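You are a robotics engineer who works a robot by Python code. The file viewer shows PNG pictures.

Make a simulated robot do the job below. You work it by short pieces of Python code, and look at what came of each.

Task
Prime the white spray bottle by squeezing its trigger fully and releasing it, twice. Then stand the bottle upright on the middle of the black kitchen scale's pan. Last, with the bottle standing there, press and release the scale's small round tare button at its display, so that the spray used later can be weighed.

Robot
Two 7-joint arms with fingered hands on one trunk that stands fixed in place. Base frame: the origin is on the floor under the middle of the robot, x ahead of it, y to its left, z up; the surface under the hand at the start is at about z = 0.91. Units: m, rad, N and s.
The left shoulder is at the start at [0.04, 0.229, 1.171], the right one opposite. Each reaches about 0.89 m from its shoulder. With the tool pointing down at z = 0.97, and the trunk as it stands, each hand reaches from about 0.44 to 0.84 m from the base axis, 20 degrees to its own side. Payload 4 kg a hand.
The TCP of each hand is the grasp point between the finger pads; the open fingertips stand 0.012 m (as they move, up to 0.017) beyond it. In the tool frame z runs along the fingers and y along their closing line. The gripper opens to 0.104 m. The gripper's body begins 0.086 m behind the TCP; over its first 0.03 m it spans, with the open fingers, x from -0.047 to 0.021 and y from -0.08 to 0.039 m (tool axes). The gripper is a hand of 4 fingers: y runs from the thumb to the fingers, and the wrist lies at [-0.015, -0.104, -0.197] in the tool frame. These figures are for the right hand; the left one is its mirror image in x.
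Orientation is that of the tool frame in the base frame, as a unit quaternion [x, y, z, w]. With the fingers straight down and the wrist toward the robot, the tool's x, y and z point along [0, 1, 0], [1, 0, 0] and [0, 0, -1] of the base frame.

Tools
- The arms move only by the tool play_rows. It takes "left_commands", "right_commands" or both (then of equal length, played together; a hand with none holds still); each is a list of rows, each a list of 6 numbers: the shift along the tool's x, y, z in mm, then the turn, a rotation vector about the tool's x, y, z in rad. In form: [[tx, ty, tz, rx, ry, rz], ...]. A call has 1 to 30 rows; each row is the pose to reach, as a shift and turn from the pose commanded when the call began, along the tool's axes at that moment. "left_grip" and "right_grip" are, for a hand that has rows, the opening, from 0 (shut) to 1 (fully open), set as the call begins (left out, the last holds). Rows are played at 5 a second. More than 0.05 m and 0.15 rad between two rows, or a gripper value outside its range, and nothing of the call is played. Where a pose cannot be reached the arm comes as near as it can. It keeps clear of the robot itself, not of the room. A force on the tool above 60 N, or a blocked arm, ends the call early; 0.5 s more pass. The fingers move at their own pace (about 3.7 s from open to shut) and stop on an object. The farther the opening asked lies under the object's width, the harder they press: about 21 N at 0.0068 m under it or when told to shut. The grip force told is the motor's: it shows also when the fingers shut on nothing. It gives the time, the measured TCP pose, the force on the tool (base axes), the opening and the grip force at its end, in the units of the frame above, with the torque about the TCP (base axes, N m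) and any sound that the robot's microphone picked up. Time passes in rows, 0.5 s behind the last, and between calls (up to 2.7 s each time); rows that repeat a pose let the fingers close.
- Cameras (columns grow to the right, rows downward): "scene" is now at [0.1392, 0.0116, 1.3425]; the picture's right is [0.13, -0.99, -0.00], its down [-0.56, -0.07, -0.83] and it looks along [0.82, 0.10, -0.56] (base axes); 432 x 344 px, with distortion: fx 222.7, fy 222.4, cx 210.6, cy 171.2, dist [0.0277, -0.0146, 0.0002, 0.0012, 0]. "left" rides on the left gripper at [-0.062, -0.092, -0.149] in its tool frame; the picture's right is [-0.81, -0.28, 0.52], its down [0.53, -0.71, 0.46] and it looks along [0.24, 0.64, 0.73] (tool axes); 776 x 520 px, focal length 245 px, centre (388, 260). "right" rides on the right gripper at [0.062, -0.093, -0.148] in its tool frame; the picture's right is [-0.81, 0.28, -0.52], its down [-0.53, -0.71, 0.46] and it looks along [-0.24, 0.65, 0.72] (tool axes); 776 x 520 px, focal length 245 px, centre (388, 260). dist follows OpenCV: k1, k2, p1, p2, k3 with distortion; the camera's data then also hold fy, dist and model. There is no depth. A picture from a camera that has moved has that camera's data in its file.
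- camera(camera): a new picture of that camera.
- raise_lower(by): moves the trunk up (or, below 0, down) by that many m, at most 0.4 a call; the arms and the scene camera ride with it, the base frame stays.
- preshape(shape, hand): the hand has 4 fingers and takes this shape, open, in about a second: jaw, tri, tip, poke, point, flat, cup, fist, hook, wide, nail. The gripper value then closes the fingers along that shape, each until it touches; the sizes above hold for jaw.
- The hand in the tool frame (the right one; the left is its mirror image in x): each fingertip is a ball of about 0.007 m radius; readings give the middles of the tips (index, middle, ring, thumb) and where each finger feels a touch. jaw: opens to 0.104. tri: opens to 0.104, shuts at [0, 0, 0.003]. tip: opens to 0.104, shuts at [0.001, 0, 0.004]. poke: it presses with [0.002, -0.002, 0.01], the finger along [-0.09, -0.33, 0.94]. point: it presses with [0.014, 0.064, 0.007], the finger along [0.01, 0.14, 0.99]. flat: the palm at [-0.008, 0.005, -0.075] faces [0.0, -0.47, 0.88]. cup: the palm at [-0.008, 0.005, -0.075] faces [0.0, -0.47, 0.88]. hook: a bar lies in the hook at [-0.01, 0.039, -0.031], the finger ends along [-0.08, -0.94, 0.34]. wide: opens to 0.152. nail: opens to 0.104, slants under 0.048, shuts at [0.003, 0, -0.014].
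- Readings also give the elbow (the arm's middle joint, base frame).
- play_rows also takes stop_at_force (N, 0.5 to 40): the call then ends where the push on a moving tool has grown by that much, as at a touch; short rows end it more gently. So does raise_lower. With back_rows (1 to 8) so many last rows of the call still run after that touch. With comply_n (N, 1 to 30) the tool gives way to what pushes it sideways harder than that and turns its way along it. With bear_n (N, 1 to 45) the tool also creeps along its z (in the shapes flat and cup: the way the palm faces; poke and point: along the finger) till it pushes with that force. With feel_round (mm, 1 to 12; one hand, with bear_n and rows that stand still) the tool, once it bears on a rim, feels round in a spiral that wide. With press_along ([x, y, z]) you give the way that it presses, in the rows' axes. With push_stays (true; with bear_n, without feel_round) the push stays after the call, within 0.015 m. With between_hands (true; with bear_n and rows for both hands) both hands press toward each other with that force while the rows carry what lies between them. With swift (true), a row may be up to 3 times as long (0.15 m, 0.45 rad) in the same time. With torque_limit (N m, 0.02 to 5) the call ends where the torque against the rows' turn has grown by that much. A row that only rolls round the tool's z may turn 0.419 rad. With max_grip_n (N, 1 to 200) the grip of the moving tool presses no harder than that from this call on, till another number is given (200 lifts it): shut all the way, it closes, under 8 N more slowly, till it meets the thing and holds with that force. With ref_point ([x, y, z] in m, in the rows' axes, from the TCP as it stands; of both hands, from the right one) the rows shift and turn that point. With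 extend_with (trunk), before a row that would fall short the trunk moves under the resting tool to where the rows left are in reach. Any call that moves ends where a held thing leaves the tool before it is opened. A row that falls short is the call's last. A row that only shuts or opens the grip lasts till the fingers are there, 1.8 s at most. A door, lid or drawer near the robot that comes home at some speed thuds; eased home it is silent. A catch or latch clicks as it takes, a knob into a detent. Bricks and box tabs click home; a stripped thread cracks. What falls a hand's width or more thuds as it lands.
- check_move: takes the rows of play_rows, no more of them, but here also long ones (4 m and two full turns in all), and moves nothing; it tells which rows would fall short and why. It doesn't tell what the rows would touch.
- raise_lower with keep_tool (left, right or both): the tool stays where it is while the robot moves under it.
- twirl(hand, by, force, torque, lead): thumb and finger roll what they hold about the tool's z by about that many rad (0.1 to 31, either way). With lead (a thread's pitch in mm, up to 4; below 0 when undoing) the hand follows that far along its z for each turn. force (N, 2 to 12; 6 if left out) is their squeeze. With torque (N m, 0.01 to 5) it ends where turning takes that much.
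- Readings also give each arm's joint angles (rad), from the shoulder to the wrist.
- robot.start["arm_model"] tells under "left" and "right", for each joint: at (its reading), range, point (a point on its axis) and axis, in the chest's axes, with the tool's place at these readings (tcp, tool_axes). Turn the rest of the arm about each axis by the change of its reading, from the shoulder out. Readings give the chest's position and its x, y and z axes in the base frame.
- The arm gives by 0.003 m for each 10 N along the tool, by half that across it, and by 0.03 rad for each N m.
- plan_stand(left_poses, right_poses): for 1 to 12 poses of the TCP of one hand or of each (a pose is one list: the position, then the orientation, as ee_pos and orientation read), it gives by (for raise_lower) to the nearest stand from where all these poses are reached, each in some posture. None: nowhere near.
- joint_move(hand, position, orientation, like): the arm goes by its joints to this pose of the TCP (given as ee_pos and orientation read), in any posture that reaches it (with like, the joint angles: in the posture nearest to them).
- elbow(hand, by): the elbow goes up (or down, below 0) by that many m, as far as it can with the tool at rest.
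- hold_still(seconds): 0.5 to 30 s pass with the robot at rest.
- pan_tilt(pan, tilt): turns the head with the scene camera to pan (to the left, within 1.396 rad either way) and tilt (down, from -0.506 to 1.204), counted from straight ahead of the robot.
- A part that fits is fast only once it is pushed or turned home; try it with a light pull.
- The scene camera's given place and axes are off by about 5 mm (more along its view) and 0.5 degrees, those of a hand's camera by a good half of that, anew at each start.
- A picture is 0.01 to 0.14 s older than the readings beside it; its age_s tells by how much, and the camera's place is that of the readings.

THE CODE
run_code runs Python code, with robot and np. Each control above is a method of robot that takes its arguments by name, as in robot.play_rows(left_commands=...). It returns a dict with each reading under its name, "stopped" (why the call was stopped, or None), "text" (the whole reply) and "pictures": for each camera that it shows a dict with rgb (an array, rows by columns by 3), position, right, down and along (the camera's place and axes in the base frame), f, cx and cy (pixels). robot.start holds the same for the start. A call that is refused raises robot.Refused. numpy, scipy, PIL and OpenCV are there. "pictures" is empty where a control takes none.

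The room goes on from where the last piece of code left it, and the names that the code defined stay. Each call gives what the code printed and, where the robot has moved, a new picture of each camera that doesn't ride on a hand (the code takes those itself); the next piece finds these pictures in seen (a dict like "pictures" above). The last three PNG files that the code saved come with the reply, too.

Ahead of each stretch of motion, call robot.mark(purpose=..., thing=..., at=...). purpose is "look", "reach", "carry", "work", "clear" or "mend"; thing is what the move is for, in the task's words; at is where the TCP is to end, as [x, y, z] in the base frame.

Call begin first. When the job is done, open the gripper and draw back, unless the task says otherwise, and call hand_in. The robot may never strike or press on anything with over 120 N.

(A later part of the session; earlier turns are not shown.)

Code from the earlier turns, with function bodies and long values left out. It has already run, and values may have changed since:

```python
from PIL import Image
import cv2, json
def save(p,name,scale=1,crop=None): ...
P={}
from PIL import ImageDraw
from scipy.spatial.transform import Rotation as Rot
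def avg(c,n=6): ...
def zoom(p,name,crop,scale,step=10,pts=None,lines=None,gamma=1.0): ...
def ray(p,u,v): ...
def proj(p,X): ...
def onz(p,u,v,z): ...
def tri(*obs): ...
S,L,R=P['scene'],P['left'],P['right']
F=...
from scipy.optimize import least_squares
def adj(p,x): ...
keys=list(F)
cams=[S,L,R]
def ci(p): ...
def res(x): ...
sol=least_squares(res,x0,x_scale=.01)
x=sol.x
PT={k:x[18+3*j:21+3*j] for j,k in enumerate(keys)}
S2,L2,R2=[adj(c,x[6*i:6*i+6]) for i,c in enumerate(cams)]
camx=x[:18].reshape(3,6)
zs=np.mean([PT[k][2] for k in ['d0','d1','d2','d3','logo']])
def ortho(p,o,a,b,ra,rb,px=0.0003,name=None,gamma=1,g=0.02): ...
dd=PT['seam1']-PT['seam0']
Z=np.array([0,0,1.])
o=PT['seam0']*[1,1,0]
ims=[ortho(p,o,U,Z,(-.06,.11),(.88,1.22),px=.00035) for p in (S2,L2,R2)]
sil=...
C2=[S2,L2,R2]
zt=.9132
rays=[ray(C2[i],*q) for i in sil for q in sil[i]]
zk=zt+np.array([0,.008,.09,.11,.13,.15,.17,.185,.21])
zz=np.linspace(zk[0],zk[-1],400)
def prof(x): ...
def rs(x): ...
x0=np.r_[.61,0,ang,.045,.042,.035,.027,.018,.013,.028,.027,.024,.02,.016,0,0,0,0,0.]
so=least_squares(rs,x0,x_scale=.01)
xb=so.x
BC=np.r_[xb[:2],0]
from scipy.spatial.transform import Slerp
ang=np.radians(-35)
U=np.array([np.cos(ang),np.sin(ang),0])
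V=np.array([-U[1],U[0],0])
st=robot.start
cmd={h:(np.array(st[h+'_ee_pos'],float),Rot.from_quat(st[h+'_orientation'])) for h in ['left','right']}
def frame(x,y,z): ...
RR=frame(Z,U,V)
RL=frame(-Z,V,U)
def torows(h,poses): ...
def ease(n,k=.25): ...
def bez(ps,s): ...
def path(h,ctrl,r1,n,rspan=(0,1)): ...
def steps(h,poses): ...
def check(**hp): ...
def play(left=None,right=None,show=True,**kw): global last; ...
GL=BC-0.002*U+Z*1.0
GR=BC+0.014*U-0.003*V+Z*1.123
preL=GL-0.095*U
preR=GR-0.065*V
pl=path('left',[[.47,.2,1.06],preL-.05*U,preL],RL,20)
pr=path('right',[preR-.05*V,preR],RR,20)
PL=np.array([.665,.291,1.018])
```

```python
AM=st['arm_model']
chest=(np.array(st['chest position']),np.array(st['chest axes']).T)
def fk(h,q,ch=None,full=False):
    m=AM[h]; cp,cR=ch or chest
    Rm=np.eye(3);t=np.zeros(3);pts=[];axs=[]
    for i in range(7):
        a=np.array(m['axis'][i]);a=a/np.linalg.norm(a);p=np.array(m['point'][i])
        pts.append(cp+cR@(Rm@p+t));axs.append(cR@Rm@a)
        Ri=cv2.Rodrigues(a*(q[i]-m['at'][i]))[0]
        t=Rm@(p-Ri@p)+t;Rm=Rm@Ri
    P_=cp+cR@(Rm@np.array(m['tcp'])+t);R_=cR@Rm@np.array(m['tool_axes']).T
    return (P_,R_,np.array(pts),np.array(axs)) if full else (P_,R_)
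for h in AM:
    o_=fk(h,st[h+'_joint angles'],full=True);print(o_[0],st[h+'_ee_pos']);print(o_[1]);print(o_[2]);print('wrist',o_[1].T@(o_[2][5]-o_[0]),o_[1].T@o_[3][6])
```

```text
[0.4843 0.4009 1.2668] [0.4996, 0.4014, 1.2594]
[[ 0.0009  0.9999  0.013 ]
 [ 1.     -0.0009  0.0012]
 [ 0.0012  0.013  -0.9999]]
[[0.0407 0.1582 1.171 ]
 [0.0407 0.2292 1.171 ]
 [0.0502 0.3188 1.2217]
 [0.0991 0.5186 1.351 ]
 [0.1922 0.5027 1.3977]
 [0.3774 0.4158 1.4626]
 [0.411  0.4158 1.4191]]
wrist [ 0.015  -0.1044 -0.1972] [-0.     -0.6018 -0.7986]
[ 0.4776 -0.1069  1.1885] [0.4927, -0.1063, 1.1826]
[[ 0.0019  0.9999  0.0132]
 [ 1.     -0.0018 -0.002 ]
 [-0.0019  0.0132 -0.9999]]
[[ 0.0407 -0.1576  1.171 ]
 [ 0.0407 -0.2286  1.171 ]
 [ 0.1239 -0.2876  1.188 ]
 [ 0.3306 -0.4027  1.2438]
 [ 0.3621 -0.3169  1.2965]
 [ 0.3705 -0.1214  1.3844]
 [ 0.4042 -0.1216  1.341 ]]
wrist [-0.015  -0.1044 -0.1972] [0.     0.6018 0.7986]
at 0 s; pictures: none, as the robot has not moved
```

```python
print('thumb in scene',proj(S2,[.4338,-.1058,1.18]),proj(S2,[.4338-.015,-.1058,1.186]))
Rc=Rot.from_rotvec([0,.013,0]).as_matrix()@chest[1]
chest=(chest[0],Rc)
off=np.mean([np.array(st[h+'_ee_pos'])-fk(h,st[h+'_joint angles'])[0] for h in AM],0); chest=(chest[0]+off,Rc);print(off)
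def CH(dz): return (chest[0]+Z*dz,chest[1])
LIM=np.array(AM['left']['range'])
def jac(h,q,ch):
    p,r,pts,ax=fk(h,q,ch,True); return p,r,np.vstack([np.cross(ax,p-pts).T,ax.T]),pts
def ik(h,p,r,q0,dz=0,it=60):
    q=np.array(q0,float);ch=CH(dz);rm=r.as_matrix()
    for i in range(it):
        P_,R_,J,pts=jac(h,q,ch)
        e=np.r_[p-P_,.3*cv2.Rodrigues(rm@R_.T)[0][:,0]];J[3:]*=.3
        if np.linalg.norm(e)<3e-4: return q,pts
        dq=J.T@np.linalg.solve(J@J.T+1e-4*np.eye(6),e); dq*=min(1,.5/abs(dq).max())
        q=np.clip(q+dq,LIM[:,0],LIM[:,1])
    return None,None
def marg(q): return np.minimum(q-LIM[:,0],LIM[:,1]-q).min()
rng=np.random.default_rng(0)
def allik(h,p,r,dz=0,n=120):
    out=[]
    for i in range(n):
        q,pts=ik(h,p,r,rng.uniform(LIM[:,0],LIM[:,1]),dz)
        if q is not None and all(abs(q-o[0]).max()>.35 for o in out): out.append((q,pts))
    return sorted(out,key=lambda o:np.linalg.norm(o[0]-st[h+'_joint angles']))
for dz in (0,-.1):
  for nm,h,p,r in [('GL','left',GL,RL),('PL','left',PL,RL),('GR','right',GR,RR)]:
    print(nm,dz,st[h+'_joint angles'])
    for q,pts in allik(h,p,r,dz)[:9]: print('  ',q.round(2),'m %.2f'%marg(q),'elbow',pts[3].round(2))
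```

```text
thumb in scene [321.5802 158.2976] [325.9679 160.1453]
[ 0.0145  0.0006 -0.0006]
GL 0 [-0.185, 2.093, 0.646, 1.695, 1.887, -1.278, 0.436]
   [ 0.36  0.06 -0.72  1.88  2.28  0.98 -0.64] m 0.46 elbow [0.19 0.23 0.85]
   [ 0.1  -0.4  -0.32  1.88  2.31  0.53 -1.19] m 0.00 elbow [0.11 0.09 0.86]
   [ 0.67  0.3  -1.1   1.88  2.42  1.28 -0.32] m 0.45 elbow [0.27 0.31 0.91]
   [ 0.1  -0.4  -0.32  1.88 -0.84 -0.53  1.95] m 0.00 elbow [0.11 0.09 0.86]
   [ 0.35  0.04 -0.7   1.88 -0.87 -0.96  2.48] m 0.44 elbow [0.19 0.22 0.85]
   [ 1.15  0.39 -1.65  1.88  2.69  1.56  0.1 ] m 0.18 elbow [0.35 0.33 1.03]
   [ 0.83  0.36 -1.28  1.88 -0.64 -1.39  2.97] m 0.04 elbow [0.3  0.32 0.95]
   [ 1.19  0.39 -1.7   1.88 -0.43 -1.58 -3.  ] m 0.00 elbow [0.36 0.33 1.04]
   [ 1.53  0.28 -2.08  1.88 -0.17 -1.69 -2.66] m 0.32 elbow [0.39 0.3  1.14]
PL 0 [-0.185, 2.093, 0.646, 1.695, 1.887, -1.278, 0.436]
   [ 0.29  0.02  0.25  1.91  0.35 -0.65  1.23] m 0.42 elbow [0.18 0.24 0.85]
   [-1.15  2.36  0.43  1.91  2.7   1.2   0.97] m 0.00 elbow [0.3  0.46 1.24]
   [ 0.38  0.8  -0.46  1.91  2.79  0.65 -0.4 ] m 0.07 elbow [0.17 0.47 0.95]
   [ 0.5  -0.4   0.67  1.91  0.52 -0.88  0.57] m 0.00 elbow [0.23 0.11 0.89]
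   [ 0.25  0.28  0.04  1.91  0.13 -0.58  1.72] m 0.61 elbow [0.16 0.33 0.86]
   [ 0.71  1.03 -0.97  1.91  2.65  0.79  0.06] m 0.21 elbow [0.19 0.51 1.03]
   [ 0.26  0.51 -0.14  1.91 -0.09 -0.58  2.17] m 0.61 elbow [0.16 0.39 0.88]
   [ 0.98  1.1  -1.33  1.91  2.63  0.86  0.25] m 0.24 elbow [0.21 0.52 1.07]
   [ 0.32  0.7  -0.34  1.91 -0.27 -0.62  2.56] m 0.44 elbow [0.16 0.45 0.92]
GR 0 [1.773, 0.607, -1.122, 2.005, -1.848, 1.878, -1.871]
   [ 1.53  0.68 -1.7   2.05 -0.18 -1.07 -3.  ] m 0.00 elbow [ 0.34 -0.42  1.15]
   [ 1.95  0.54 -2.2   2.05 -0.17 -1.15 -2.56] m 0.36 elbow [ 0.35 -0.38  1.26]
   [ 2.22  0.27 -2.57  2.05 -0.12 -1.2  -2.14] m 0.00 elbow [ 0.34 -0.31  1.35]
   [ 0.4  -0.35 -0.1   2.05  0.09 -0.95  1.23] m 0.05 elbow [ 0.21 -0.11  0.88]
   [ 0.46 -0.06 -0.3   2.05  0.02 -0.93  1.63] m 0.34 elbow [ 0.23 -0.2   0.87]
   [ 0.86  0.52 -0.9   2.05 -0.13 -0.97  2.57] m 0.43 elbow [ 0.3  -0.38  0.98]
   [ 1.24  0.67 -1.36  2.05 -0.17 -1.03  3.  ] m 0.00 elbow [ 0.33 -0.42  1.08]
GL -0.1 [-0.185, 2.093, 0.646, 1.695, 1.887, -1.278, 0.436]
   [ 0.68  0.17 -0.87  2.    2.54  1.32 -0.67] m 0.33 elbow [0.28 0.26 0.81]
   [ 0.28 -0.4  -0.39  2.    2.43  0.84 -1.34] m 0.00 elbow [0.17 0.08 0.78]
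   [ 0.28 -0.4  -0.39  2.   -0.72 -0.84  1.81] m 0.00 elbow [0.17 0.08 0.78]
   [ 0.77  0.23 -0.96  2.   -0.57 -1.38  2.57] m 0.43 elbow [0.3  0.28 0.83]
   [ 1.28  0.41 -1.51  2.    2.86  1.62 -0.06] m 0.00 elbow [0.37 0.34 0.97]
   [ 1.2   0.4  -1.42  2.   -0.33 -1.59  3.  ] m 0.00 elbow [0.36 0.34 0.95]
   [ 1.55  0.38 -1.8   2.   -0.11 -1.67 -2.94] m 0.07 elbow [0.39 0.33 1.05]
   [ 1.89  0.24 -2.16  2.    0.14 -1.66 -2.56] m 0.34 elbow [0.38 0.29 1.16]
   [ 2.25 -0.13 -2.57  2.    0.46 -1.49 -2.03] m 0.00 elbow [0.34 0.17 1.26]
PL -0.1 [-0.185, 2.093, 0.646, 1.695, 1.887, -1.278, 0.436]
   [-0.81  2.4   0.29  2.02  2.86  1.08  0.97] m 0.01 elbow [0.27 0.46 1.23]
   [ 0.45  0.13  0.18  2.02  0.23 -0.91  1.47] m 0.50 elbow [0.23 0.28 0.77]
   [ 0.55 -0.18  0.42  2.02  0.28 -1.    1.05] m 0.22 elbow [0.25 0.18 0.79]
   [ 0.43  0.5  -0.09  2.02  0.12 -0.84  1.99] m 0.50 elbow [0.21 0.39 0.81]
   [ 0.53  0.81 -0.38  2.02 -0.01 -0.82  2.46] m 0.50 elbow [0.2  0.47 0.87]
   [-0.76  2.57  0.14  2.02 -0.27 -1.13 -1.98] m 0.00 elbow [0.28 0.41 1.26]
   [-0.9   2.25  0.48  2.02 -0.29 -1.03 -2.37] m 0.25 elbow [0.25 0.49 1.19]
   [-1.15  2.07  0.86  2.02 -0.27 -0.97 -2.65] m 0.00 elbow [0.23 0.52 1.12]
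   [ 0.93  1.11 -0.98  2.02 -0.16 -0.85  3.  ] m 0.00 elbow [0.21 0.53 0.98]
GR -0.1 [1.773, 0.607, -1.122, 2.005, -1.848, 1.878, -1.871]
   [ 1.85  0.67 -1.77  2.06  0.1  -1.05 -3.  ] m 0.00 elbow [ 0.33 -0.42  1.14]
   [ 0.66 -0.4  -0.08  2.06  0.   -1.2   1.3 ] m 0.00 elbow [ 0.27 -0.09  0.84]
   [ 0.72 -0.07 -0.29  2.07  0.05 -1.19  1.69] m 0.33 elbow [ 0.3  -0.2   0.83]
   [-1.15  2.5   1.21  2.06  0.1  -1.04 -2.86] m 0.00 elbow [ 0.33 -0.41  1.18]
   [ 1.01  0.43 -0.76  2.06  0.1  -1.14  2.37] m 0.45 elbow [ 0.34 -0.35  0.91]
   [ 1.56  0.68 -1.43  2.06  0.11 -1.08  3.  ] m 0.00 elbow [ 0.34 -0.42  1.07]
at 0 s; pictures: none, as the robot has not moved
```

```python
import matplotlib
```

```text
Traceback (most recent call last):
  File "code9", line 2, in <module>
    import matplotlib
ModuleNotFoundError: No module named 'matplotlib'
at 0 s; pictures: none, as the robot has not moved
```

```python
def handpts(h):
    s=1 if h=='right' else -1
    a=[([.006,.059,.003],.009),([-.028,.06,0],.009),([0,-.06,.002],.009),([.01,.06,-.04],.013),([-.033,.06,-.04],.013),([0,-.05,-.04],.014),([0,-.04,-.08],.022),([-.012,.02,-.085],.035),([-.013,-.03,-.115],.04),([-.015,-.065,-.145],.05),([-.015,-.104,-.197],.055),([.062,-.093,-.148],.03)]
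    return np.array([p for p,r in a])*[s,1,1],np.array([r for p,r in a])
def balls(h,q,dz=0):
    p,r,pts,_=fk(h,q,CH(dz),True); hp,hr=handpts(h)
    fa=[pts[3]+(pts[5]-pts[3])*s for s in np.linspace(0,.85,6)]
    return np.vstack([p+hp@r.T,fa]),np.r_[hr,[.055]*6]
bot=[(BC+U*u+Z*z,r) for u,z,r in [(0,.95,.032),(.026,.95,.032),(-.026,.95,.032),(0,1,.032),(.026,1,.032),(-.026,1,.032),(0,1.05,.035),(0,1.09,.016),(0,1.125,.017),(-.02,1.16,.022),(.01,1.165,.022),(.045,1.168,.018),(.04,1.125,.01)]]
bp=np.array([b[0] for b in bot]);br=np.array([b[1] for b in bot])
def clear(h,q,dz=0):
    c,r=balls(h,q,dz)
    db=(np.linalg.norm(c[:,None]-bp,axis=2)-r[:,None]-br).min()
    dt=(np.hypot(np.maximum(.46-c[:,0],0),np.maximum(c[:,2]-zt,0))-r).min()
    ds=(np.hypot(np.maximum(.72-c[:,0],0),np.maximum(.54-c[:,1],0))-r).min()
    return db,dt,ds
def jpath(h,q0,q1,verbose=False):
    qs=[np.array(q0)+(np.array(q1)-q0)*s for s in np.linspace(0,1,21)]
    ps=[fk(h,q) for q in qs]
    ln=sum(np.linalg.norm(a[0]-b[0]) for a,b in zip(ps,ps[1:])); rt=sum(np.linalg.norm(cv2.Rodrigues(a[1].T@b[1])[0]) for a,b in zip(ps,ps[1:]))
    cl=np.array([clear(h,q) for q in qs])
    if verbose:
        for p,c in list(zip(ps,cl))[::2]: print(p[0].round(3),p[1][:,2].round(2),c.round(3))
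    return round(ln,2),round(rt,2),cl.min(0).round(3)
for nm,h,p,r in [('preL','left',preL,RL),('preR','right',preR,RR)]:
    print(nm)
    for q,pts in allik(h,p,r,0,200): print('  ',q.round(2),'m %.2f'%marg(q),'elbow',pts[3].round(2),jpath(h,st[h+'_joint angles'],q))
for tilt in (15,20,25,30,35,45):
    r=Rot.from_rotvec(-U*np.radians(tilt))*RR
    print(tilt,r.apply([0,0,1]))
    for q,pts in allik('right',GR,r,0,150):
        if q[5]>0 and q[4]<0: print('  ',q.round(2),'m %.2f'%marg(q),'elbow',pts[3].round(2))
```

```text
preL
   [ 0.25  0.3  -0.8   2.2   2.3   1.12 -0.6 ] m 0.32 elbow [0.15 0.31 0.85] (np.float64(0.55), np.float64(2.19), array([0.039, 0.008, 0.14 ]))
   [-0.1  -0.22 -0.39  2.2   2.42  0.63 -1.21] m 0.19 elbow [0.05 0.14 0.83] (np.float64(0.59), np.float64(2.29), array([ 0.049, -0.01 ,  0.156]))
   [-0.17 -0.4  -0.29  2.2  -0.54 -0.5   1.61] m 0.00 elbow [0.03 0.09 0.86] (np.float64(0.99), np.float64(1.89), array([ 0.049, -0.035,  0.134]))
   [-0.07 -0.15 -0.43  2.2  -0.77 -0.68  2.02] m 0.25 elbow [0.06 0.17 0.83] (np.float64(0.99), np.float64(2.0), array([ 0.047, -0.035,  0.135]))
   [ 0.14  0.19 -0.68  2.2  -0.85 -1.    2.42] m 0.32 elbow [0.12 0.28 0.83] (np.float64(0.98), np.float64(2.19), array([ 0.041, -0.04 ,  0.137]))
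   [ 0.94  0.58 -1.54  2.2   2.51  1.63 -0.05] m 0.32 elbow [0.3  0.39 0.99] (np.float64(0.54), np.float64(2.18), array([0.031, 0.035, 0.124]))
   [ 0.64  0.53 -1.23  2.2  -0.74 -1.45  2.88] m 0.12 elbow [0.25 0.38 0.92] (np.float64(0.98), np.float64(2.54), array([ 0.035, -0.025,  0.141]))
   [ 1.33  0.52 -1.95  2.2   2.71  1.81  0.27] m 0.15 elbow [0.35 0.38 1.08] (np.float64(0.55), np.float64(2.38), array([0.023, 0.04 , 0.12 ]))
   [ 1.18  0.56 -1.8   2.2  -0.51 -1.75 -3.  ] m 0.00 elbow [0.34 0.39 1.04] (np.float64(1.04), np.float64(4.76), array([ 0.029, -0.035,  0.164]))
   [ 1.51  0.44 -2.15  2.2  -0.29 -1.88 -2.68] m 0.13 elbow [0.38 0.35 1.13] (np.float64(1.02), np.float64(4.8), array([ 0.027, -0.035,  0.166]))
   [ 1.86  0.11 -2.53  2.2   0.1  -1.93 -2.15] m 0.04 elbow [0.39 0.25 1.24] (np.float64(0.97), np.float64(4.92), array([ 0.026, -0.035,  0.169]))
preR
   [ 1.52  0.87 -1.71  2.23 -0.21 -1.06 -3.  ] m 0.00 elbow [ 0.3  -0.47  1.15] (np.float64(0.57), np.float64(3.04), array([-0.014,  0.145,  0.489]))
   [ 1.92  0.76 -2.18  2.23 -0.25 -1.13 -2.65] m 0.29 elbow [ 0.31 -0.45  1.24] (np.float64(0.57), np.float64(2.89), array([-0.015,  0.145,  0.475]))
   [ 2.22  0.51 -2.57  2.23 -0.25 -1.22 -2.26] m 0.00 elbow [ 0.32 -0.38  1.33] (np.float64(0.61), np.float64(2.84), array([-0.006,  0.145,  0.456]))
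   [ 0.34 -0.4   0.05  2.23  0.23 -1.09  1.06] m 0.00 elbow [ 0.19 -0.09  0.88] (np.float64(1.13), np.float64(6.81), array([0.031, 0.079, 0.515]))
   [-0.97  2.57  0.65  2.23 -0.25 -1.2  -2.35] m 0.00 elbow [ 0.32 -0.4   1.32] (np.float64(0.53), np.float64(2.08), array([0.049, 0.145, 0.592]))
   [ 0.4   0.14 -0.27  2.23  0.13 -0.98  1.73] m 0.29 elbow [ 0.21 -0.27  0.86] (np.float64(0.85), np.float64(6.88), array([0.03 , 0.092, 0.519]))
   [ 0.53  0.43 -0.5   2.23  0.03 -0.96  2.15] m 0.29 elbow [ 0.24 -0.36  0.91] (np.float64(0.69), np.float64(6.94), array([0.034, 0.111, 0.522]))
   [ 0.87  0.76 -0.95  2.23 -0.11 -0.98  2.71] m 0.29 elbow [ 0.27 -0.45  1.01] (np.float64(0.52), np.float64(7.04), array([0.021, 0.139, 0.519]))
   [ 1.17  0.86 -1.31  2.23 -0.17 -1.01  3.  ] m 0.00 elbow [ 0.29 -0.47  1.08] (np.float64(0.46), np.float64(7.09), array([0.005, 0.145, 0.508]))
15 [ 0.554   0.7912 -0.2588]
20 [ 0.539   0.7698 -0.342 ]
   [ 1.37  0.64 -1.3   2.05 -2.84  1.18 -0.57] m 0.03 elbow [ 0.34 -0.41  1.11]
   [ 1.94  0.61 -1.97  2.05 -2.81  1.02 -0.03] m 0.05 elbow [ 0.34 -0.4   1.26]
25 [ 0.5198  0.7424 -0.4226]
   [ 1.17  0.54 -1.    2.03 -2.8   1.32 -0.88] m 0.07 elbow [ 0.34 -0.38  1.06]
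   [ 1.48  0.64 -1.38  2.03 -2.72  1.21 -0.59] m 0.14 elbow [ 0.35 -0.41  1.15]
   [ 1.95  0.61 -1.93  2.03 -2.68  1.03 -0.17] m 0.18 elbow [ 0.34 -0.4   1.27]
   [ 2.4   0.29 -2.51  2.03 -2.78  0.8   0.47] m 0.06 elbow [ 0.3  -0.31  1.4 ]
30 [ 0.4967  0.7094 -0.5   ]
   [ 1.25  0.53 -1.05  2.01 -2.71  1.38 -0.91] m 0.15 elbow [ 0.35 -0.38  1.08]
   [ 0.97  0.32 -0.69  2.01 -2.86  1.5  -1.25] m 0.00 elbow [ 0.34 -0.32  1.  ]
   [ 2.09  0.55 -2.05  2.01 -2.55  0.98 -0.18] m 0.31 elbow [ 0.33 -0.38  1.31]
   [ 2.42  0.3  -2.48  2.01 -2.63  0.75  0.29] m 0.09 elbow [ 0.3  -0.31  1.4 ]
   [-1.15  2.56  1.21  2.01 -2.55  1.03 -0.28] m 0.00 elbow [ 0.34 -0.39  1.28]
35 [ 0.4698  0.671  -0.5736]
   [ 1.3   0.51 -1.06  1.98 -2.64  1.44 -0.97] m 0.23 elbow [ 0.36 -0.37  1.1 ]
   [ 0.98  0.26 -0.65  1.98 -2.86  1.6  -1.36] m 0.00 elbow [ 0.35 -0.3   1.  ]
   [ 1.8   0.6  -1.66  1.98 -2.47  1.17 -0.56] m 0.40 elbow [ 0.35 -0.4   1.23]
   [ 2.15  0.51 -2.08  1.98 -2.41  0.96 -0.27] m 0.45 elbow [ 0.33 -0.37  1.33]
   [ 2.51  0.19 -2.57  1.98 -2.51  0.63  0.28] m 0.00 elbow [ 0.28 -0.28  1.43]
45 [ 0.4056  0.5792 -0.7071]
   [ 1.54  0.52 -1.27  1.9  -2.42  1.46 -0.96] m 0.44 elbow [ 0.37 -0.37  1.17]
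   [ 1.84  0.55 -1.64  1.9  -2.28  1.26 -0.75] m 0.58 elbow [ 0.36 -0.38  1.25]
   [ 1.04  0.17 -0.62  1.9  -2.86  1.77 -1.5 ] m 0.00 elbow [ 0.36 -0.27  1.02]
   [ 2.55  0.14 -2.55  1.9  -2.11  0.56 -0.14] m 0.01 elbow [ 0.27 -0.26  1.44]
at 0 s; pictures: none, as the robot has not moved
```

```python
bo=[(R2,304.5,189),(R2,308,194),(R2,314,198.5),(R2,322,200.5),(R2,329,199),(L2,714,76),(L2,718,79),(L2,728,80.3),(L2,738,78.5),(L2,754,73.5),(S2,240,137),(S2,246,139.2),(S2,252,138)]
to=[(R2,314,183),(R2,320,188),(R2,328,190),(R2,335,188),(R2,337.5,183),(L2,722,57),(L2,728,61.5),(L2,737,63)]
f=lambda x:[np.linalg.norm(onz(*o,x[3])[:2]-x[:2])-x[2] for o in bo]+[np.linalg.norm(onz(*o,x[4])[:2]-x[:2])-x[2] for o in to]
s=least_squares(f,[.618,-.007,.017,1.117,1.135]);print(s.x,s.fun)
for tilt in (20,25,30):
    r=Rot.from_rotvec(-U*np.radians(tilt))*RR; zt_=r.apply([0,0,1])
    pre=GR-.06*zt_
    pr=path('right',[pre-.04*zt_,pre],r,14)
    check(right=pr+[(GR,r)])
q0=st['left_joint angles']
qL,_=ik('left',preL,RL,[0.94,0.58,-1.54,2.2,2.51,1.63,-0.05]);print(jpath('left',q0,qL,True))
qG,_=ik('left',GL,RL,qL);print(qG)
r=Rot.from_rotvec(-U*np.radians(25))*RR
qR,_=ik('right',GR,r,[1.8,.6,-1.7,2,-2.7,1.1,-.4])
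def mutual(ql,qr):
    a,ra=balls('left',ql);b,rb=balls('right',qr);D=np.linalg.norm(a[:,None]-b,axis=2)-ra[:,None]-rb;return D.min(),np.unravel_index(D.argmin(),D.shape)
print(mutual(qG,qR),mutual(qL,st['right_joint angles']),mutual(qG,st['right_joint angles']))
```

```text
[ 0.6175 -0.0062  0.0164  1.1219  1.1396] [-0.0001  0.0001  0.0006  0.0004  0.0004  0.0002  0.0005  0.0008 -0.0002
  0.0002 -0.0009 -0.0003 -0.0013 -0.0011  0.0003  0.0002  0.0001  0.0002
 -0.0007 -0.0004  0.001 ]
right (np.float64(0.06000000000000001), 0.12869472544612162)
every row is in reach
right fingertips at the last pose, as now bent (base frame): [[0.677, -0.048, 1.128], [0.675, -0.052, 1.112], [0.669, -0.06, 1.097], [0.579, 0.017, 1.122]]
right (np.float64(0.06000000000000002), 0.12145259595832748)
every row is in reach
right fingertips at the last pose, as now bent (base frame): [[0.677, -0.047, 1.128], [0.674, -0.053, 1.112], [0.668, -0.062, 1.098], [0.579, 0.017, 1.122]]
right (np.float64(0.060000000000000005), 0.11433465542891995)
every row is in reach
right fingertips at the last pose, as now bent (base frame): [[0.677, -0.047, 1.127], [0.674, -0.054, 1.112], [0.667, -0.064, 1.099], [0.579, 0.017, 1.122]]
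[0.5   0.401 1.26 ] [-0.  0. -1.] [0.374 0.335 0.179]
[0.522 0.415 1.222] [ 0.15 -0.23 -0.96] [0.378 0.288 0.153]
[0.544 0.413 1.187] [ 0.29 -0.45 -0.84] [0.376 0.245 0.136]
[0.566 0.399 1.159] [ 0.42 -0.63 -0.65] [0.363 0.21  0.126]
[0.586 0.374 1.136] [ 0.53 -0.74 -0.42] [0.325 0.184 0.126]
[0.604 0.339 1.114] [ 0.61 -0.77 -0.19] [0.273 0.129 0.142]
[0.615 0.293 1.092] [ 0.67 -0.74 -0.  ] [0.216 0.08  0.177]
[0.618 0.237 1.07 ] [ 0.73 -0.68  0.11] [0.151 0.052 0.231]
[0.607 0.172 1.046] [ 0.77 -0.62  0.14] [0.084 0.041 0.3  ]
[0.58  0.106 1.023] [ 0.8  -0.59  0.09] [0.032 0.036 0.374]
[0.539 0.049 1.   ] [ 0.82 -0.57 -0.  ] [0.049 0.04  0.39 ]
(np.float64(0.54), np.float64(2.18), array([0.031, 0.035, 0.124]))
[ 1.0131  0.3909 -1.4892  1.879   2.5996  1.4945 -0.0219]
(np.float64(0.07467266370561797), (np.int64(11), np.int64(9))) (np.float64(0.17407736373229132), (np.int64(11), np.int64(2))) (np.float64(0.12218002531378101), (np.int64(11), np.int64(2)))
at 0 s; pictures: scene
```

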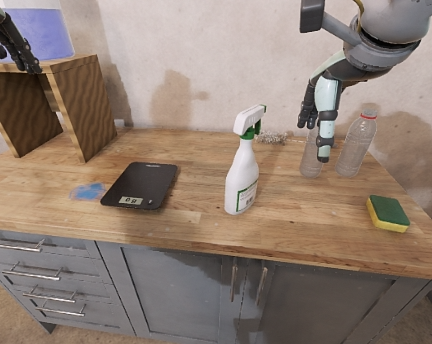

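```python
def family(h,p,r,q0):
    out=[]
    for i in range(25):
        q,pts=ik(h,p,r,np.clip(np.array(q0)+rng.normal(0,.5,7),LIM[:,0],LIM[:,1]))
        if q is not None and np.sign(q[5])==np.sign(q0[5]) and np.sign(q[4])==np.sign(q0[4]) and q[1]<1.6: out.append((q,pts))
    return sorted(out,key=lambda o:-marg(o[0]))
for tilt in (0,10,20):
    r=Rot.from_rotvec(V*np.radians(tilt))*RL; z_=r.apply([0,0,1]);print('tilt',tilt,z_)
    for nm,p in [('pre',GL-.12*z_),('G',GL),('mid',(GL+PL)/2+.05*Z),('P',PL),('back',PL-.09*z_)]:
        f=family('left',p,r,qG); print('  ',nm,f[0][0].round(2),marg(f[0][0]).round(2),f[0][1][3].round(2),'minmarg',marg(f[-1][0]).round(2))
        if nm=='pre': print('     ',jpath('left',q0,f[0][0]))
        if nm=='G': print('     ',mutual(f[0][0],qR))
```

```text
tilt 0 [ 0.8192 -0.5736 -0.    ]
   pre [ 1.09  0.62 -1.74  2.27  2.55  1.74  0.07] 0.24 [0.32 0.4  1.02] minmarg 0.09
      (np.float64(0.53), np.float64(2.23), array([0.048, 0.04 , 0.131]))
   G [ 0.67  0.3  -1.09  1.88  2.41  1.28 -0.32] 0.45 [0.27 0.3  0.91] minmarg 0.1
      (np.float64(0.07457373433075225), (np.int64(11), np.int64(9)))
   mid [ 0.63  0.62 -0.8   2.07  2.71  1.1  -0.43] 0.15 [0.24 0.41 0.94] minmarg 0.03
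   P [ 1.38  1.1  -1.82  1.91  2.62  0.96  0.46] 0.25 [0.23 0.52 1.12] minmarg 0.0
   back [ 1.44  1.34 -1.95  2.1   2.48  0.94  0.54] 0.38 [0.16 0.56 1.14] minmarg 0.07
tilt 10 [ 0.8067 -0.5649 -0.1736]
   pre [ 0.9   0.61 -1.37  2.36  2.7   1.7  -0.32] 0.16 [0.29 0.4  0.98] minmarg 0.0
      (np.float64(0.49), np.float64(2.39), array([0.056, 0.069, 0.15 ]))
   G [ 0.59  0.21 -0.92  1.93  2.54  1.3  -0.66] 0.32 [0.26 0.28 0.89] minmarg 0.0
      (np.float64(0.04929402465265735), (np.int64(11), np.int64(9)))
Traceback (most recent call last):
  File "code12", line 11, in <module>
    f=family('left',p,r,qG); print('  ',nm,f[0][0].round(2),marg(f[0][0]).round(2),f[0][1][3].round(2),'minmarg',marg(f[-1][0]).round(2))
                                           ~^^^
IndexError: list index out of range
at 0 s; pictures: none, as the robot has not moved
```

```python
BC=np.array([.618,-.0065,0]); GL=BC-0.001*U+Z*1.002
preL=GL-.115*U+.008*Z
qL,pts=ik('left',preL,RL,[0.95,0.6,-1.56,2.26,2.5,1.68,-.03]);print(qL,pts[3],jpath('left',q0,qL))
robot.mark(purpose='reach',thing='white spray bottle',at=[float(a) for a in GL])
r=robot.joint_move(hand='left',position=[float(a) for a in preL],orientation=[float(a) for a in RL.as_quat()],like=[float(a) for a in qL])
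print(r['text']); cmd['left']=(preL,RL)
# camera corrections in the tool frames
R0={h:Rot.from_quat(st[h+'_orientation']) for h in AM}
def cam(c,n=4):
    p=avg(c,n); i=['scene','left','right'].index(c)
    M=np.array([p[k] for k in ('right','down','along')]).T@np.array([P[c][k] for k in ('right','down','along')])
    return adj(p,np.r_[M@camx[i,:3],M@camx[i,3:]])
def rings(C=None,dz=0,U_=None):
    C=BC if C is None else C; U_=U if U_ is None else U_; V_=np.cross(Z,U_)
    a,b,c=prof(xb);t=np.linspace(0,2*np.pi,41)
    return [[C+U_*a[i]*np.cos(s)+V_*b[i]*np.sin(s)+Z*(zk[i]+dz) for s in t] for i in (1,2,4,7)]+[[C+.0164*(U_*np.cos(s)+V_*np.sin(s))+Z*(z+dz) for s in t] for z in (1.122,1.1396)]
L3=cam('left');zoom(L3,'l.png',(0,0,776,520),1.7,step=50,lines=rings())
R3=cam('right');zoom(R3,'r.png',(0,0,776,520),1.7,step=50,lines=rings())
```

```text
[ 0.9595  0.6178 -1.5643  2.2725  2.5176  1.6709 -0.0532] [0.2974 0.4045 0.9958] (np.float64(0.52), np.float64(2.22), array([0.05 , 0.05 , 0.134]))
clock: 6.3
left_ee_pos: [0.523, 0.0608, 1.0088]
left_orientation: [0.214, 0.674, -0.212, 0.675]
left_wrist_force: [-0.1, -0.4, -0.5]
left_ft_torque: [0.04, 0.02, -0.02]
left_width: 0.1034
left_gripper_force: 0.1
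left_shape: jaw
left_fingertips: [[-0.0057, 0.0576, 0.0029], [0.0109, 0.0593, 0.0037], [0.028, 0.0609, -0.0008], [-0.0007, -0.0592, 0.0014]]
left_joint angles: [1.428, 0.524, -2.056, 2.274, 2.758, 1.881, 0.337]
left_elbow: [0.3462, 0.3759, 1.1157]
right_ee_pos: [0.4908, -0.1074, 1.1797]
right_orientation: [0.708, 0.706, -0.002, 0.001]
right_wrist_force: [0.1, -0.4, -0.3]
right_ft_torque: [0.01, 0.0, -0.01]
right_width: 0.1036
right_gripper_force: 0.0
right_shape: jaw
right_fingertips: [[0.0062, 0.0588, 0.0027], [-0.0108, 0.0585, 0.0036], [-0.0282, 0.0591, -0.0001], [0.0005, -0.0589, 0.0026]]
right_joint angles: [1.77, 0.609, -1.122, 2.011, -1.85, 1.876, -1.869]
right_elbow: [0.3325, -0.4026, 1.2437]
trunk travel left (down, up): [-0.377, 0.13]
chest position: [0.0154, 0.0005, 1.1727]
chest axes: [[0.9999, 0.0, -0.0136], [0.0, 1.0, 0.0], [0.0136, 0.0, 0.9999]]
head pan, tilt: [0.126, 0.586]
at 6 s; pictures: scene, l.png, r.png
```

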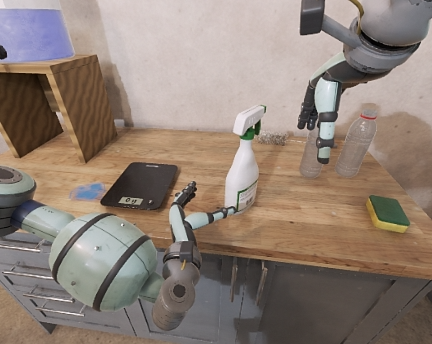

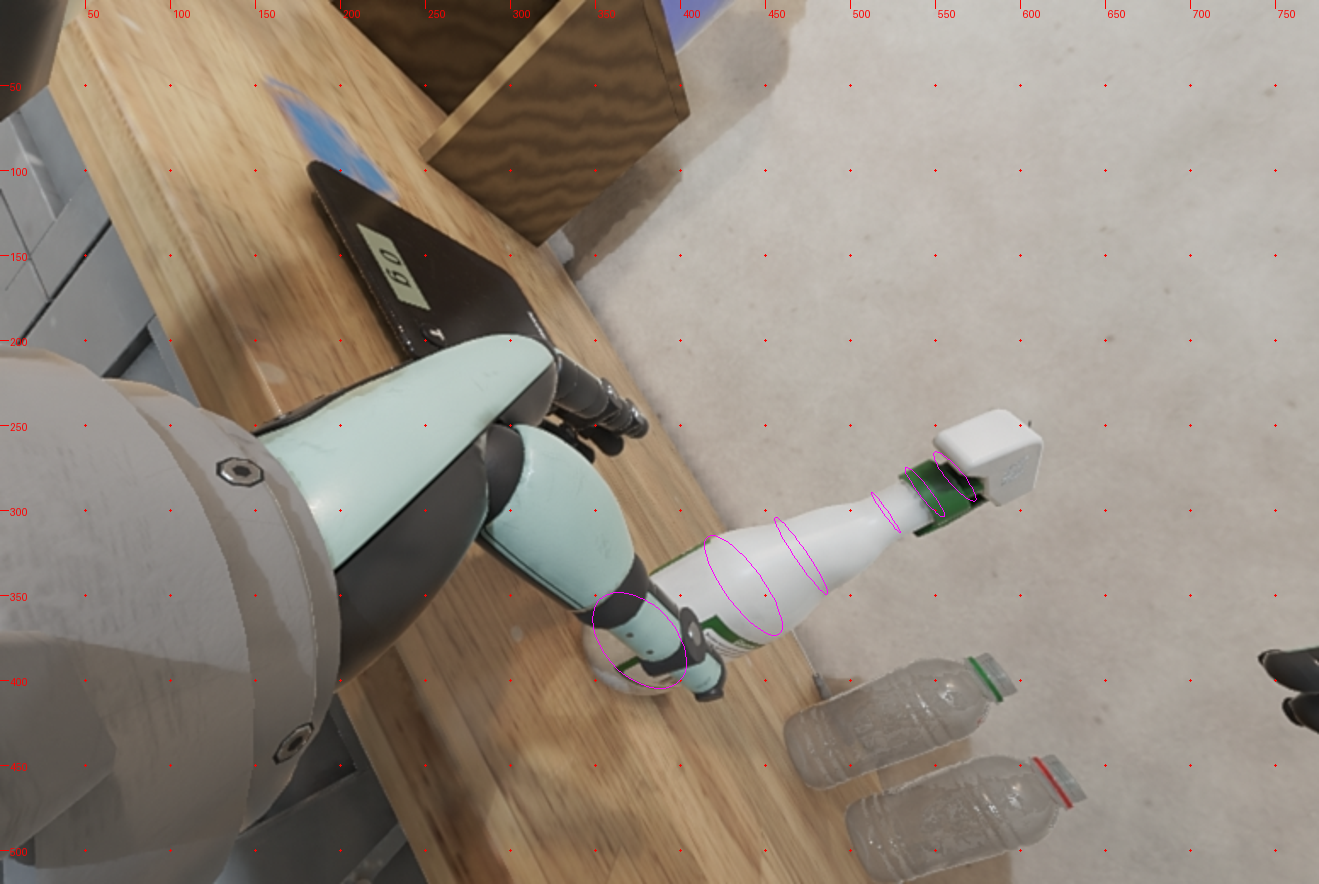

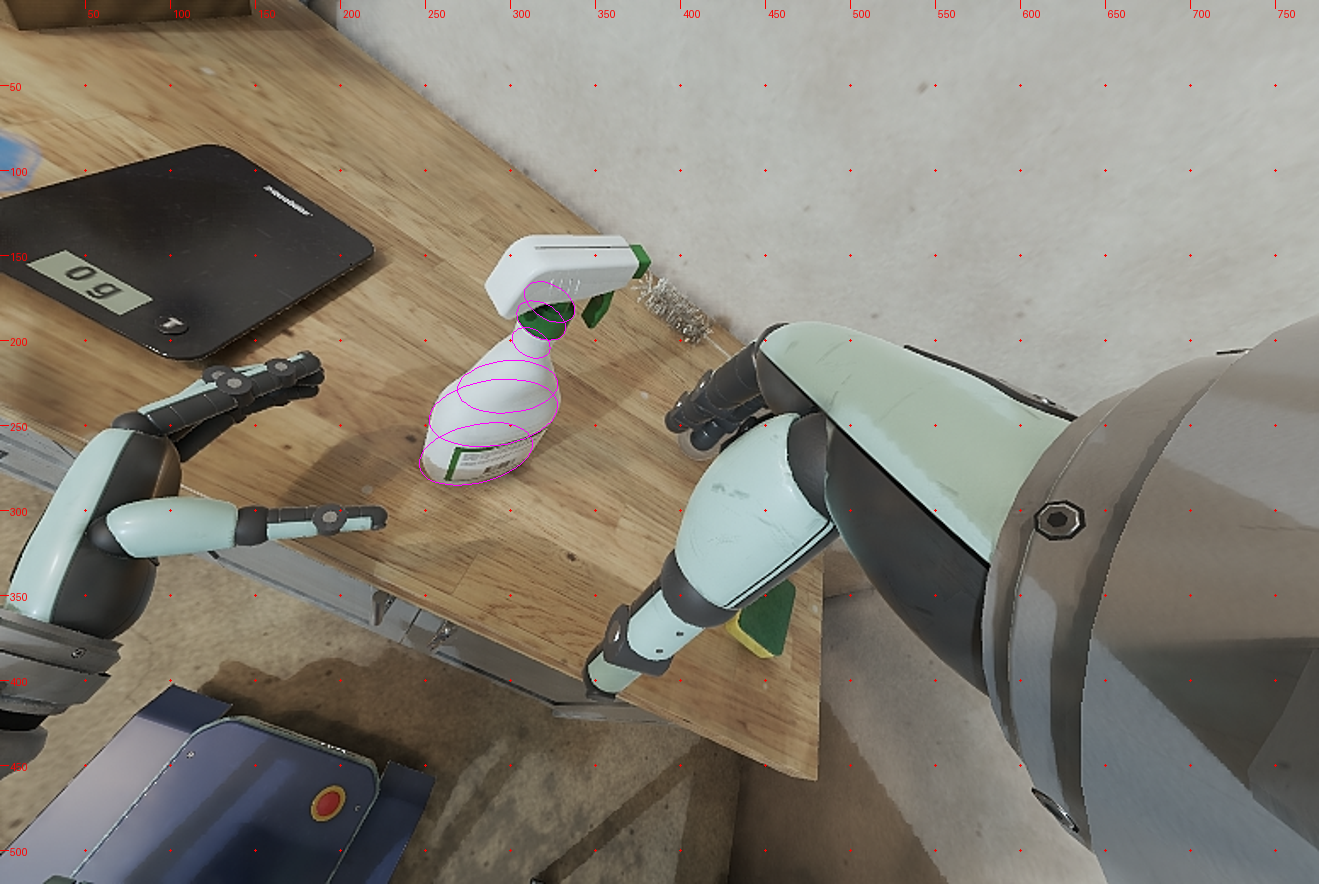

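```python
cmd['right']=(np.array(r['right_ee_pos']),Rot.from_quat(r['right_orientation']))
pl=path('left',[GL],RL,8)
carry=[(bez([GL,GL+.07*Z,PL+.06*Z,PL],s),RL) for s in np.linspace(0,1,15)[1:]]
check(left=pl+carry+[(PL-.1*U,RL)])
zoom(L3,'l.png',(490,225,630,335),8,lines=rings()[3:],gamma=.75)
```

```text
left (np.float64(0.10000000000000002), 0.0)
every row is in reach
left fingertips at the last pose, as now bent (base frame): [[0.619, 0.394, 1.024], [0.62, 0.394, 1.007], [0.618, 0.398, 0.99], [0.551, 0.299, 1.018]]
at 6 s; pictures: scene, l.png
```

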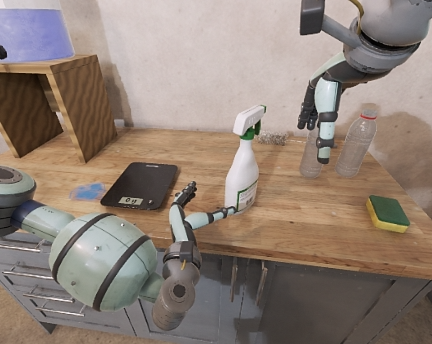

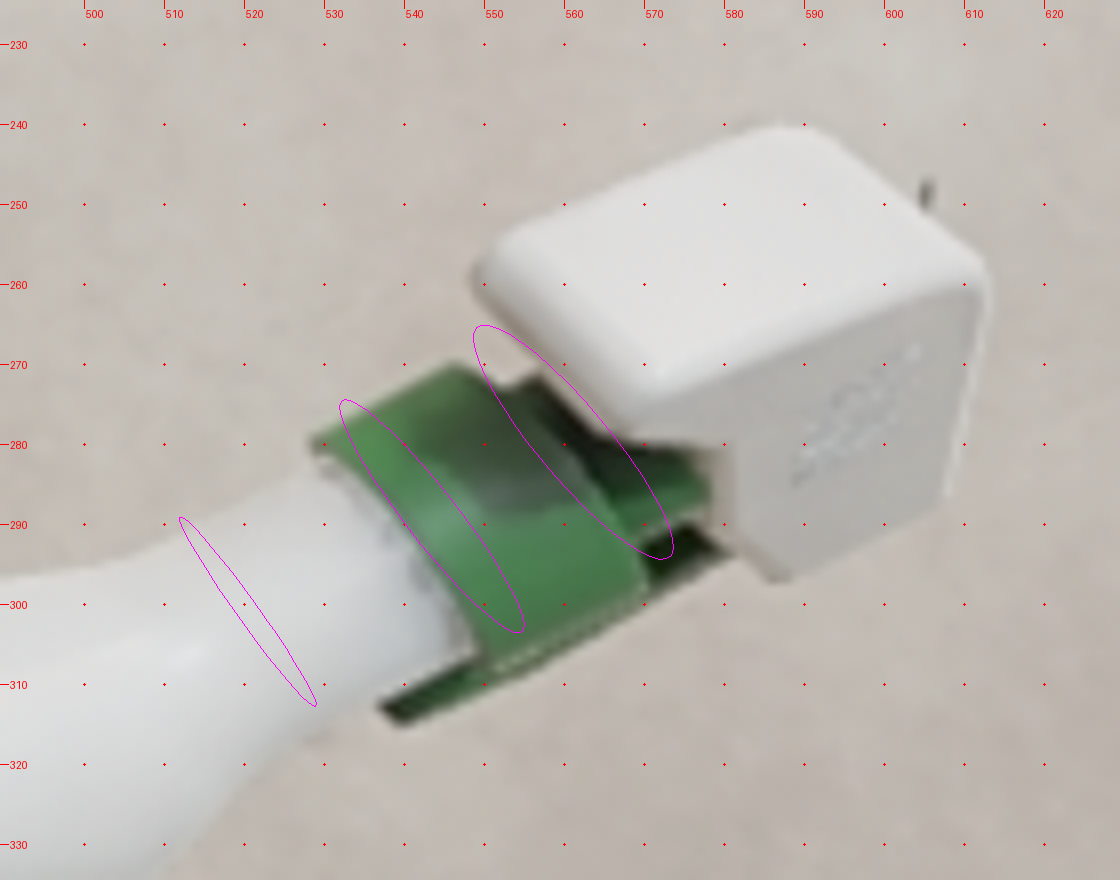

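```python
lp=np.array(r['left_ee_pos'])
ortho(R3,lp+.003*Z,U,V,(-.15,.04),(-.09,.09),px=.0002,name='r.png',g=.01)
def RRf(tilt,roll): return Rot.from_rotvec(V*np.radians(roll))*Rot.from_rotvec(-U*np.radians(tilt))*RR
GR=BC+.002*U+1.133*Z
for roll in (10,15,20):
  for tilt in (10,15,20,25):
    f=family('right',GR,RRf(tilt,roll),qR)
    print(roll,tilt,(f[0][0].round(2),marg(f[0][0]).round(2),f[0][1][3].round(2)) if f else None)
```

```text
10 10 None
10 15 (array([ 1.72,  0.66, -1.68,  2.06, -2.74,  1.06, -0.11]), np.float64(0.13), array([ 0.34, -0.42,  1.21]))
10 20 (array([ 1.86,  0.64, -1.79,  2.04, -2.61,  1.02, -0.13]), np.float64(0.26), array([ 0.34, -0.41,  1.24]))
10 25 (array([ 1.98,  0.61, -1.89,  2.01, -2.47,  0.97, -0.18]), np.float64(0.39), array([ 0.33, -0.4 ,  1.28]))
15 10 (array([ 1.59,  0.67, -1.55,  2.07, -2.78,  1.07, -0.08]), np.float64(0.08), array([ 0.34, -0.42,  1.17]))
15 15 (array([ 1.72,  0.67, -1.65,  2.05, -2.65,  1.04, -0.11]), np.float64(0.21), array([ 0.34, -0.42,  1.21]))
15 20 (array([ 1.84,  0.65, -1.74,  2.02, -2.52,  1.  , -0.16]), np.float64(0.35), array([ 0.34, -0.41,  1.24]))
15 25 (array([ 1.98,  0.62, -1.87,  1.99, -2.38,  0.93, -0.2 ]), np.float64(0.49), array([ 0.33, -0.4 ,  1.28]))
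20 10 (array([ 1.61,  0.68, -1.55,  2.06, -2.69,  1.05, -0.05]), np.float64(0.17), array([ 0.34, -0.42,  1.18]))
20 15 (array([ 1.76,  0.67, -1.68,  2.03, -2.56,  0.99, -0.07]), np.float64(0.3), array([ 0.34, -0.42,  1.22]))
20 20 (array([ 1.95,  0.64, -1.86,  2.  , -2.42,  0.9 , -0.07]), np.float64(0.44), array([ 0.33, -0.41,  1.27]))
20 25 (array([ 1.81,  0.65, -1.64,  1.96, -2.3 ,  1.01, -0.34]), np.float64(0.55), array([ 0.34, -0.41,  1.23]))
at 6 s; pictures: r.png
```

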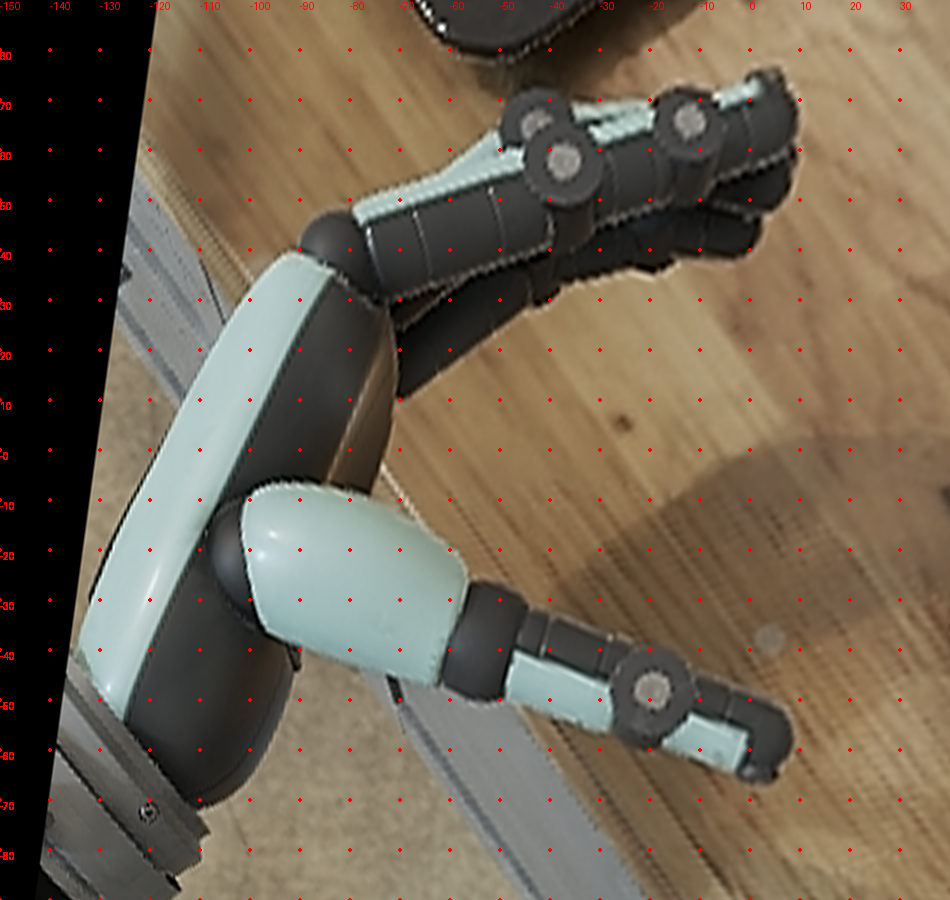

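```python
RLg=Rot.from_rotvec(Z*np.radians(4))*RL
GL=BC-.008*U-.001*V+Z*1.001
Rg=RRf(15,18); zg=Rg.apply([0,0,1]); preR=GR-.05*zg
n=15
pl=path('left',[GL],RLg,n); pr=path('right',[preR-.06*zg,preR],Rg,n)
def cb(h,pose):
    hp,hr=handpts(h); return pose[0]+pose[1].apply(hp),hr
def dist(a,b): return (np.linalg.norm(a[0][:,None]-b[0],axis=2)-a[1][:,None]-b[1]).min()
for a,b in zip(pl,pr): print(b[0],round(dist(cb('right',b),(bp,br)),3),round(dist(cb('left',a),cb('right',b)),3))
carry=[(bez([GL,GL+.07*Z,PL+.06*Z,PL],s),RLg) for s in np.linspace(0,1,13)[1:]]
check(left=pl+[pl[-1]],right=pr+[(GR,Rg)])
check(left=pl+carry)
```

```text
[ 0.4926 -0.1072  1.1792] 0.086 0.181
[ 0.4979 -0.1066  1.1778] 0.083 0.177
[ 0.5064 -0.1053  1.1755] 0.079 0.171
[ 0.5176 -0.103   1.1724] 0.074 0.163
[ 0.5291 -0.0998  1.1691] 0.069 0.154
[ 0.5398 -0.096   1.1659] 0.065 0.146
[ 0.5498 -0.0915  1.1628] 0.059 0.138
[ 0.5591 -0.0864  1.1597] 0.054 0.131
[ 0.5676 -0.0806  1.1568] 0.049 0.125
[ 0.5755 -0.0741  1.1539] 0.044 0.12
[ 0.5826 -0.0669  1.151 ] 0.04 0.116
[ 0.5885 -0.0597  1.1485] 0.037 0.111
[ 0.5924 -0.0541  1.1467] 0.031 0.103
[ 0.5945 -0.0507  1.1457] 0.026 0.098
[ 0.5952 -0.0495  1.1453] 0.025 0.097
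left (np.float64(0.00963368575544007), 0.006205615118202168)
right (np.float64(0.050000000000000024), 0.13691669738647513)
every row is in reach
left fingertips at the last pose, as now bent (base frame): [[0.643, 0.045, 1.007], [0.645, 0.046, 0.99], [0.642, 0.049, 0.973], [0.582, -0.054, 1.001]]
right fingertips at the last pose, as now bent (base frame): [[0.669, -0.036, 1.123], [0.664, -0.037, 1.107], [0.655, -0.041, 1.092], [0.575, 0.026, 1.154]]
left (np.float64(0.03709858408637139), 0.006205615118202168)
every row is in reach
left fingertips at the last pose, as now bent (base frame): [[0.698, 0.339, 1.024], [0.699, 0.34, 1.007], [0.696, 0.342, 0.99], [0.636, 0.239, 1.018]]
at 6 s; pictures: scene
```

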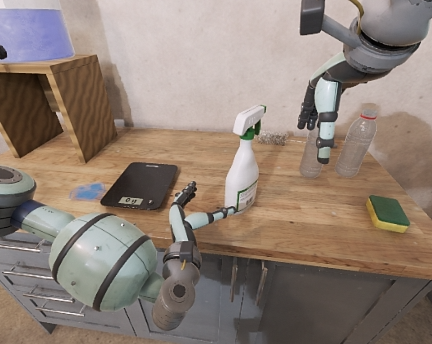

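```python
robot.mark(purpose='reach',thing='white spray bottle',at=[float(a) for a in GL])
r=play(left=pl,right=pr,left_grip=0.8)
L4=cam('left');zoom(L4,'l.png',(0,0,776,520),1.7,step=50,lines=rings())
R4=cam('right');zoom(R4,'r.png',(0,0,776,520),1.7,step=50,lines=rings())
S4=cam('scene');r4=r
def tips(r,h): return np.array(r[h+'_ee_pos'])+Rot.from_quat(r[h+'_orientation']).apply(r[h+'_fingertips'])
zoom(S4,'s.png',(170,90,330,240),7,pts=np.vstack([tips(r,'left'),tips(r,'right')]),lines=rings())
```

```text
left err mm [ 0.7268 -0.1695  1.2   ] rad [-0.0021 -0.0023 -0.0045]
right err mm [1.9875 0.4029 3.1924] rad [ 0.0015 -0.0072 -0.0009]
clock: 10.3
left_ee_pos: [0.6116, -0.0029, 1.0022]
left_orientation: [0.19, 0.68, -0.191, 0.682]
left_wrist_force: [0.1, 0.1, -0.6]
left_ft_torque: [0.04, 0.01, 0.0]
left_width: 0.0825
left_gripper_force: 0.1
left_shape: jaw
left_fingertips: [[-0.0059, 0.0487, 0.0038], [0.0109, 0.0489, 0.0037], [0.0268, 0.0491, 0.0], [-0.001, -0.05, 0.0035]]
left_joint angles: [1.054, 0.365, -1.541, 1.885, 2.621, 1.614, 0.003]
left_elbow: [0.3304, 0.3226, 1.0079]
right_ee_pos: [0.5972, -0.0491, 1.1485]
right_orientation: [0.737, 0.278, 0.479, -0.387]
right_wrist_force: [-0.5, 0.5, -0.7]
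right_ft_torque: [-0.01, 0.01, 0.01]
right_width: 0.1036
right_gripper_force: 0.0
right_shape: jaw
right_fingertips: [[0.0062, 0.0588, 0.0027], [-0.0108, 0.0585, 0.0036], [-0.0282, 0.0591, -0.0001], [0.0005, -0.0589, 0.0026]]
right_joint angles: [1.204, 0.698, -0.976, 2.157, -2.578, 1.264, -0.555]
right_elbow: [0.3068, -0.4321, 1.0843]
left joints allow a turn about the tool's z of: [4.014, -0.873]
right joints allow a turn about the tool's z of: [4.538, -0.349]
trunk travel left (down, up): [-0.377, 0.13]
chest position: [0.0157, 0.0004, 1.1699]
chest axes: [[0.9999, 0.0, -0.0136], [0.0, 1.0, 0.0], [0.0136, 0.0, 0.9999]]
head pan, tilt: [0.126, 0.586]
at 10 s; pictures: scene, l.png, r.png, s.png
```

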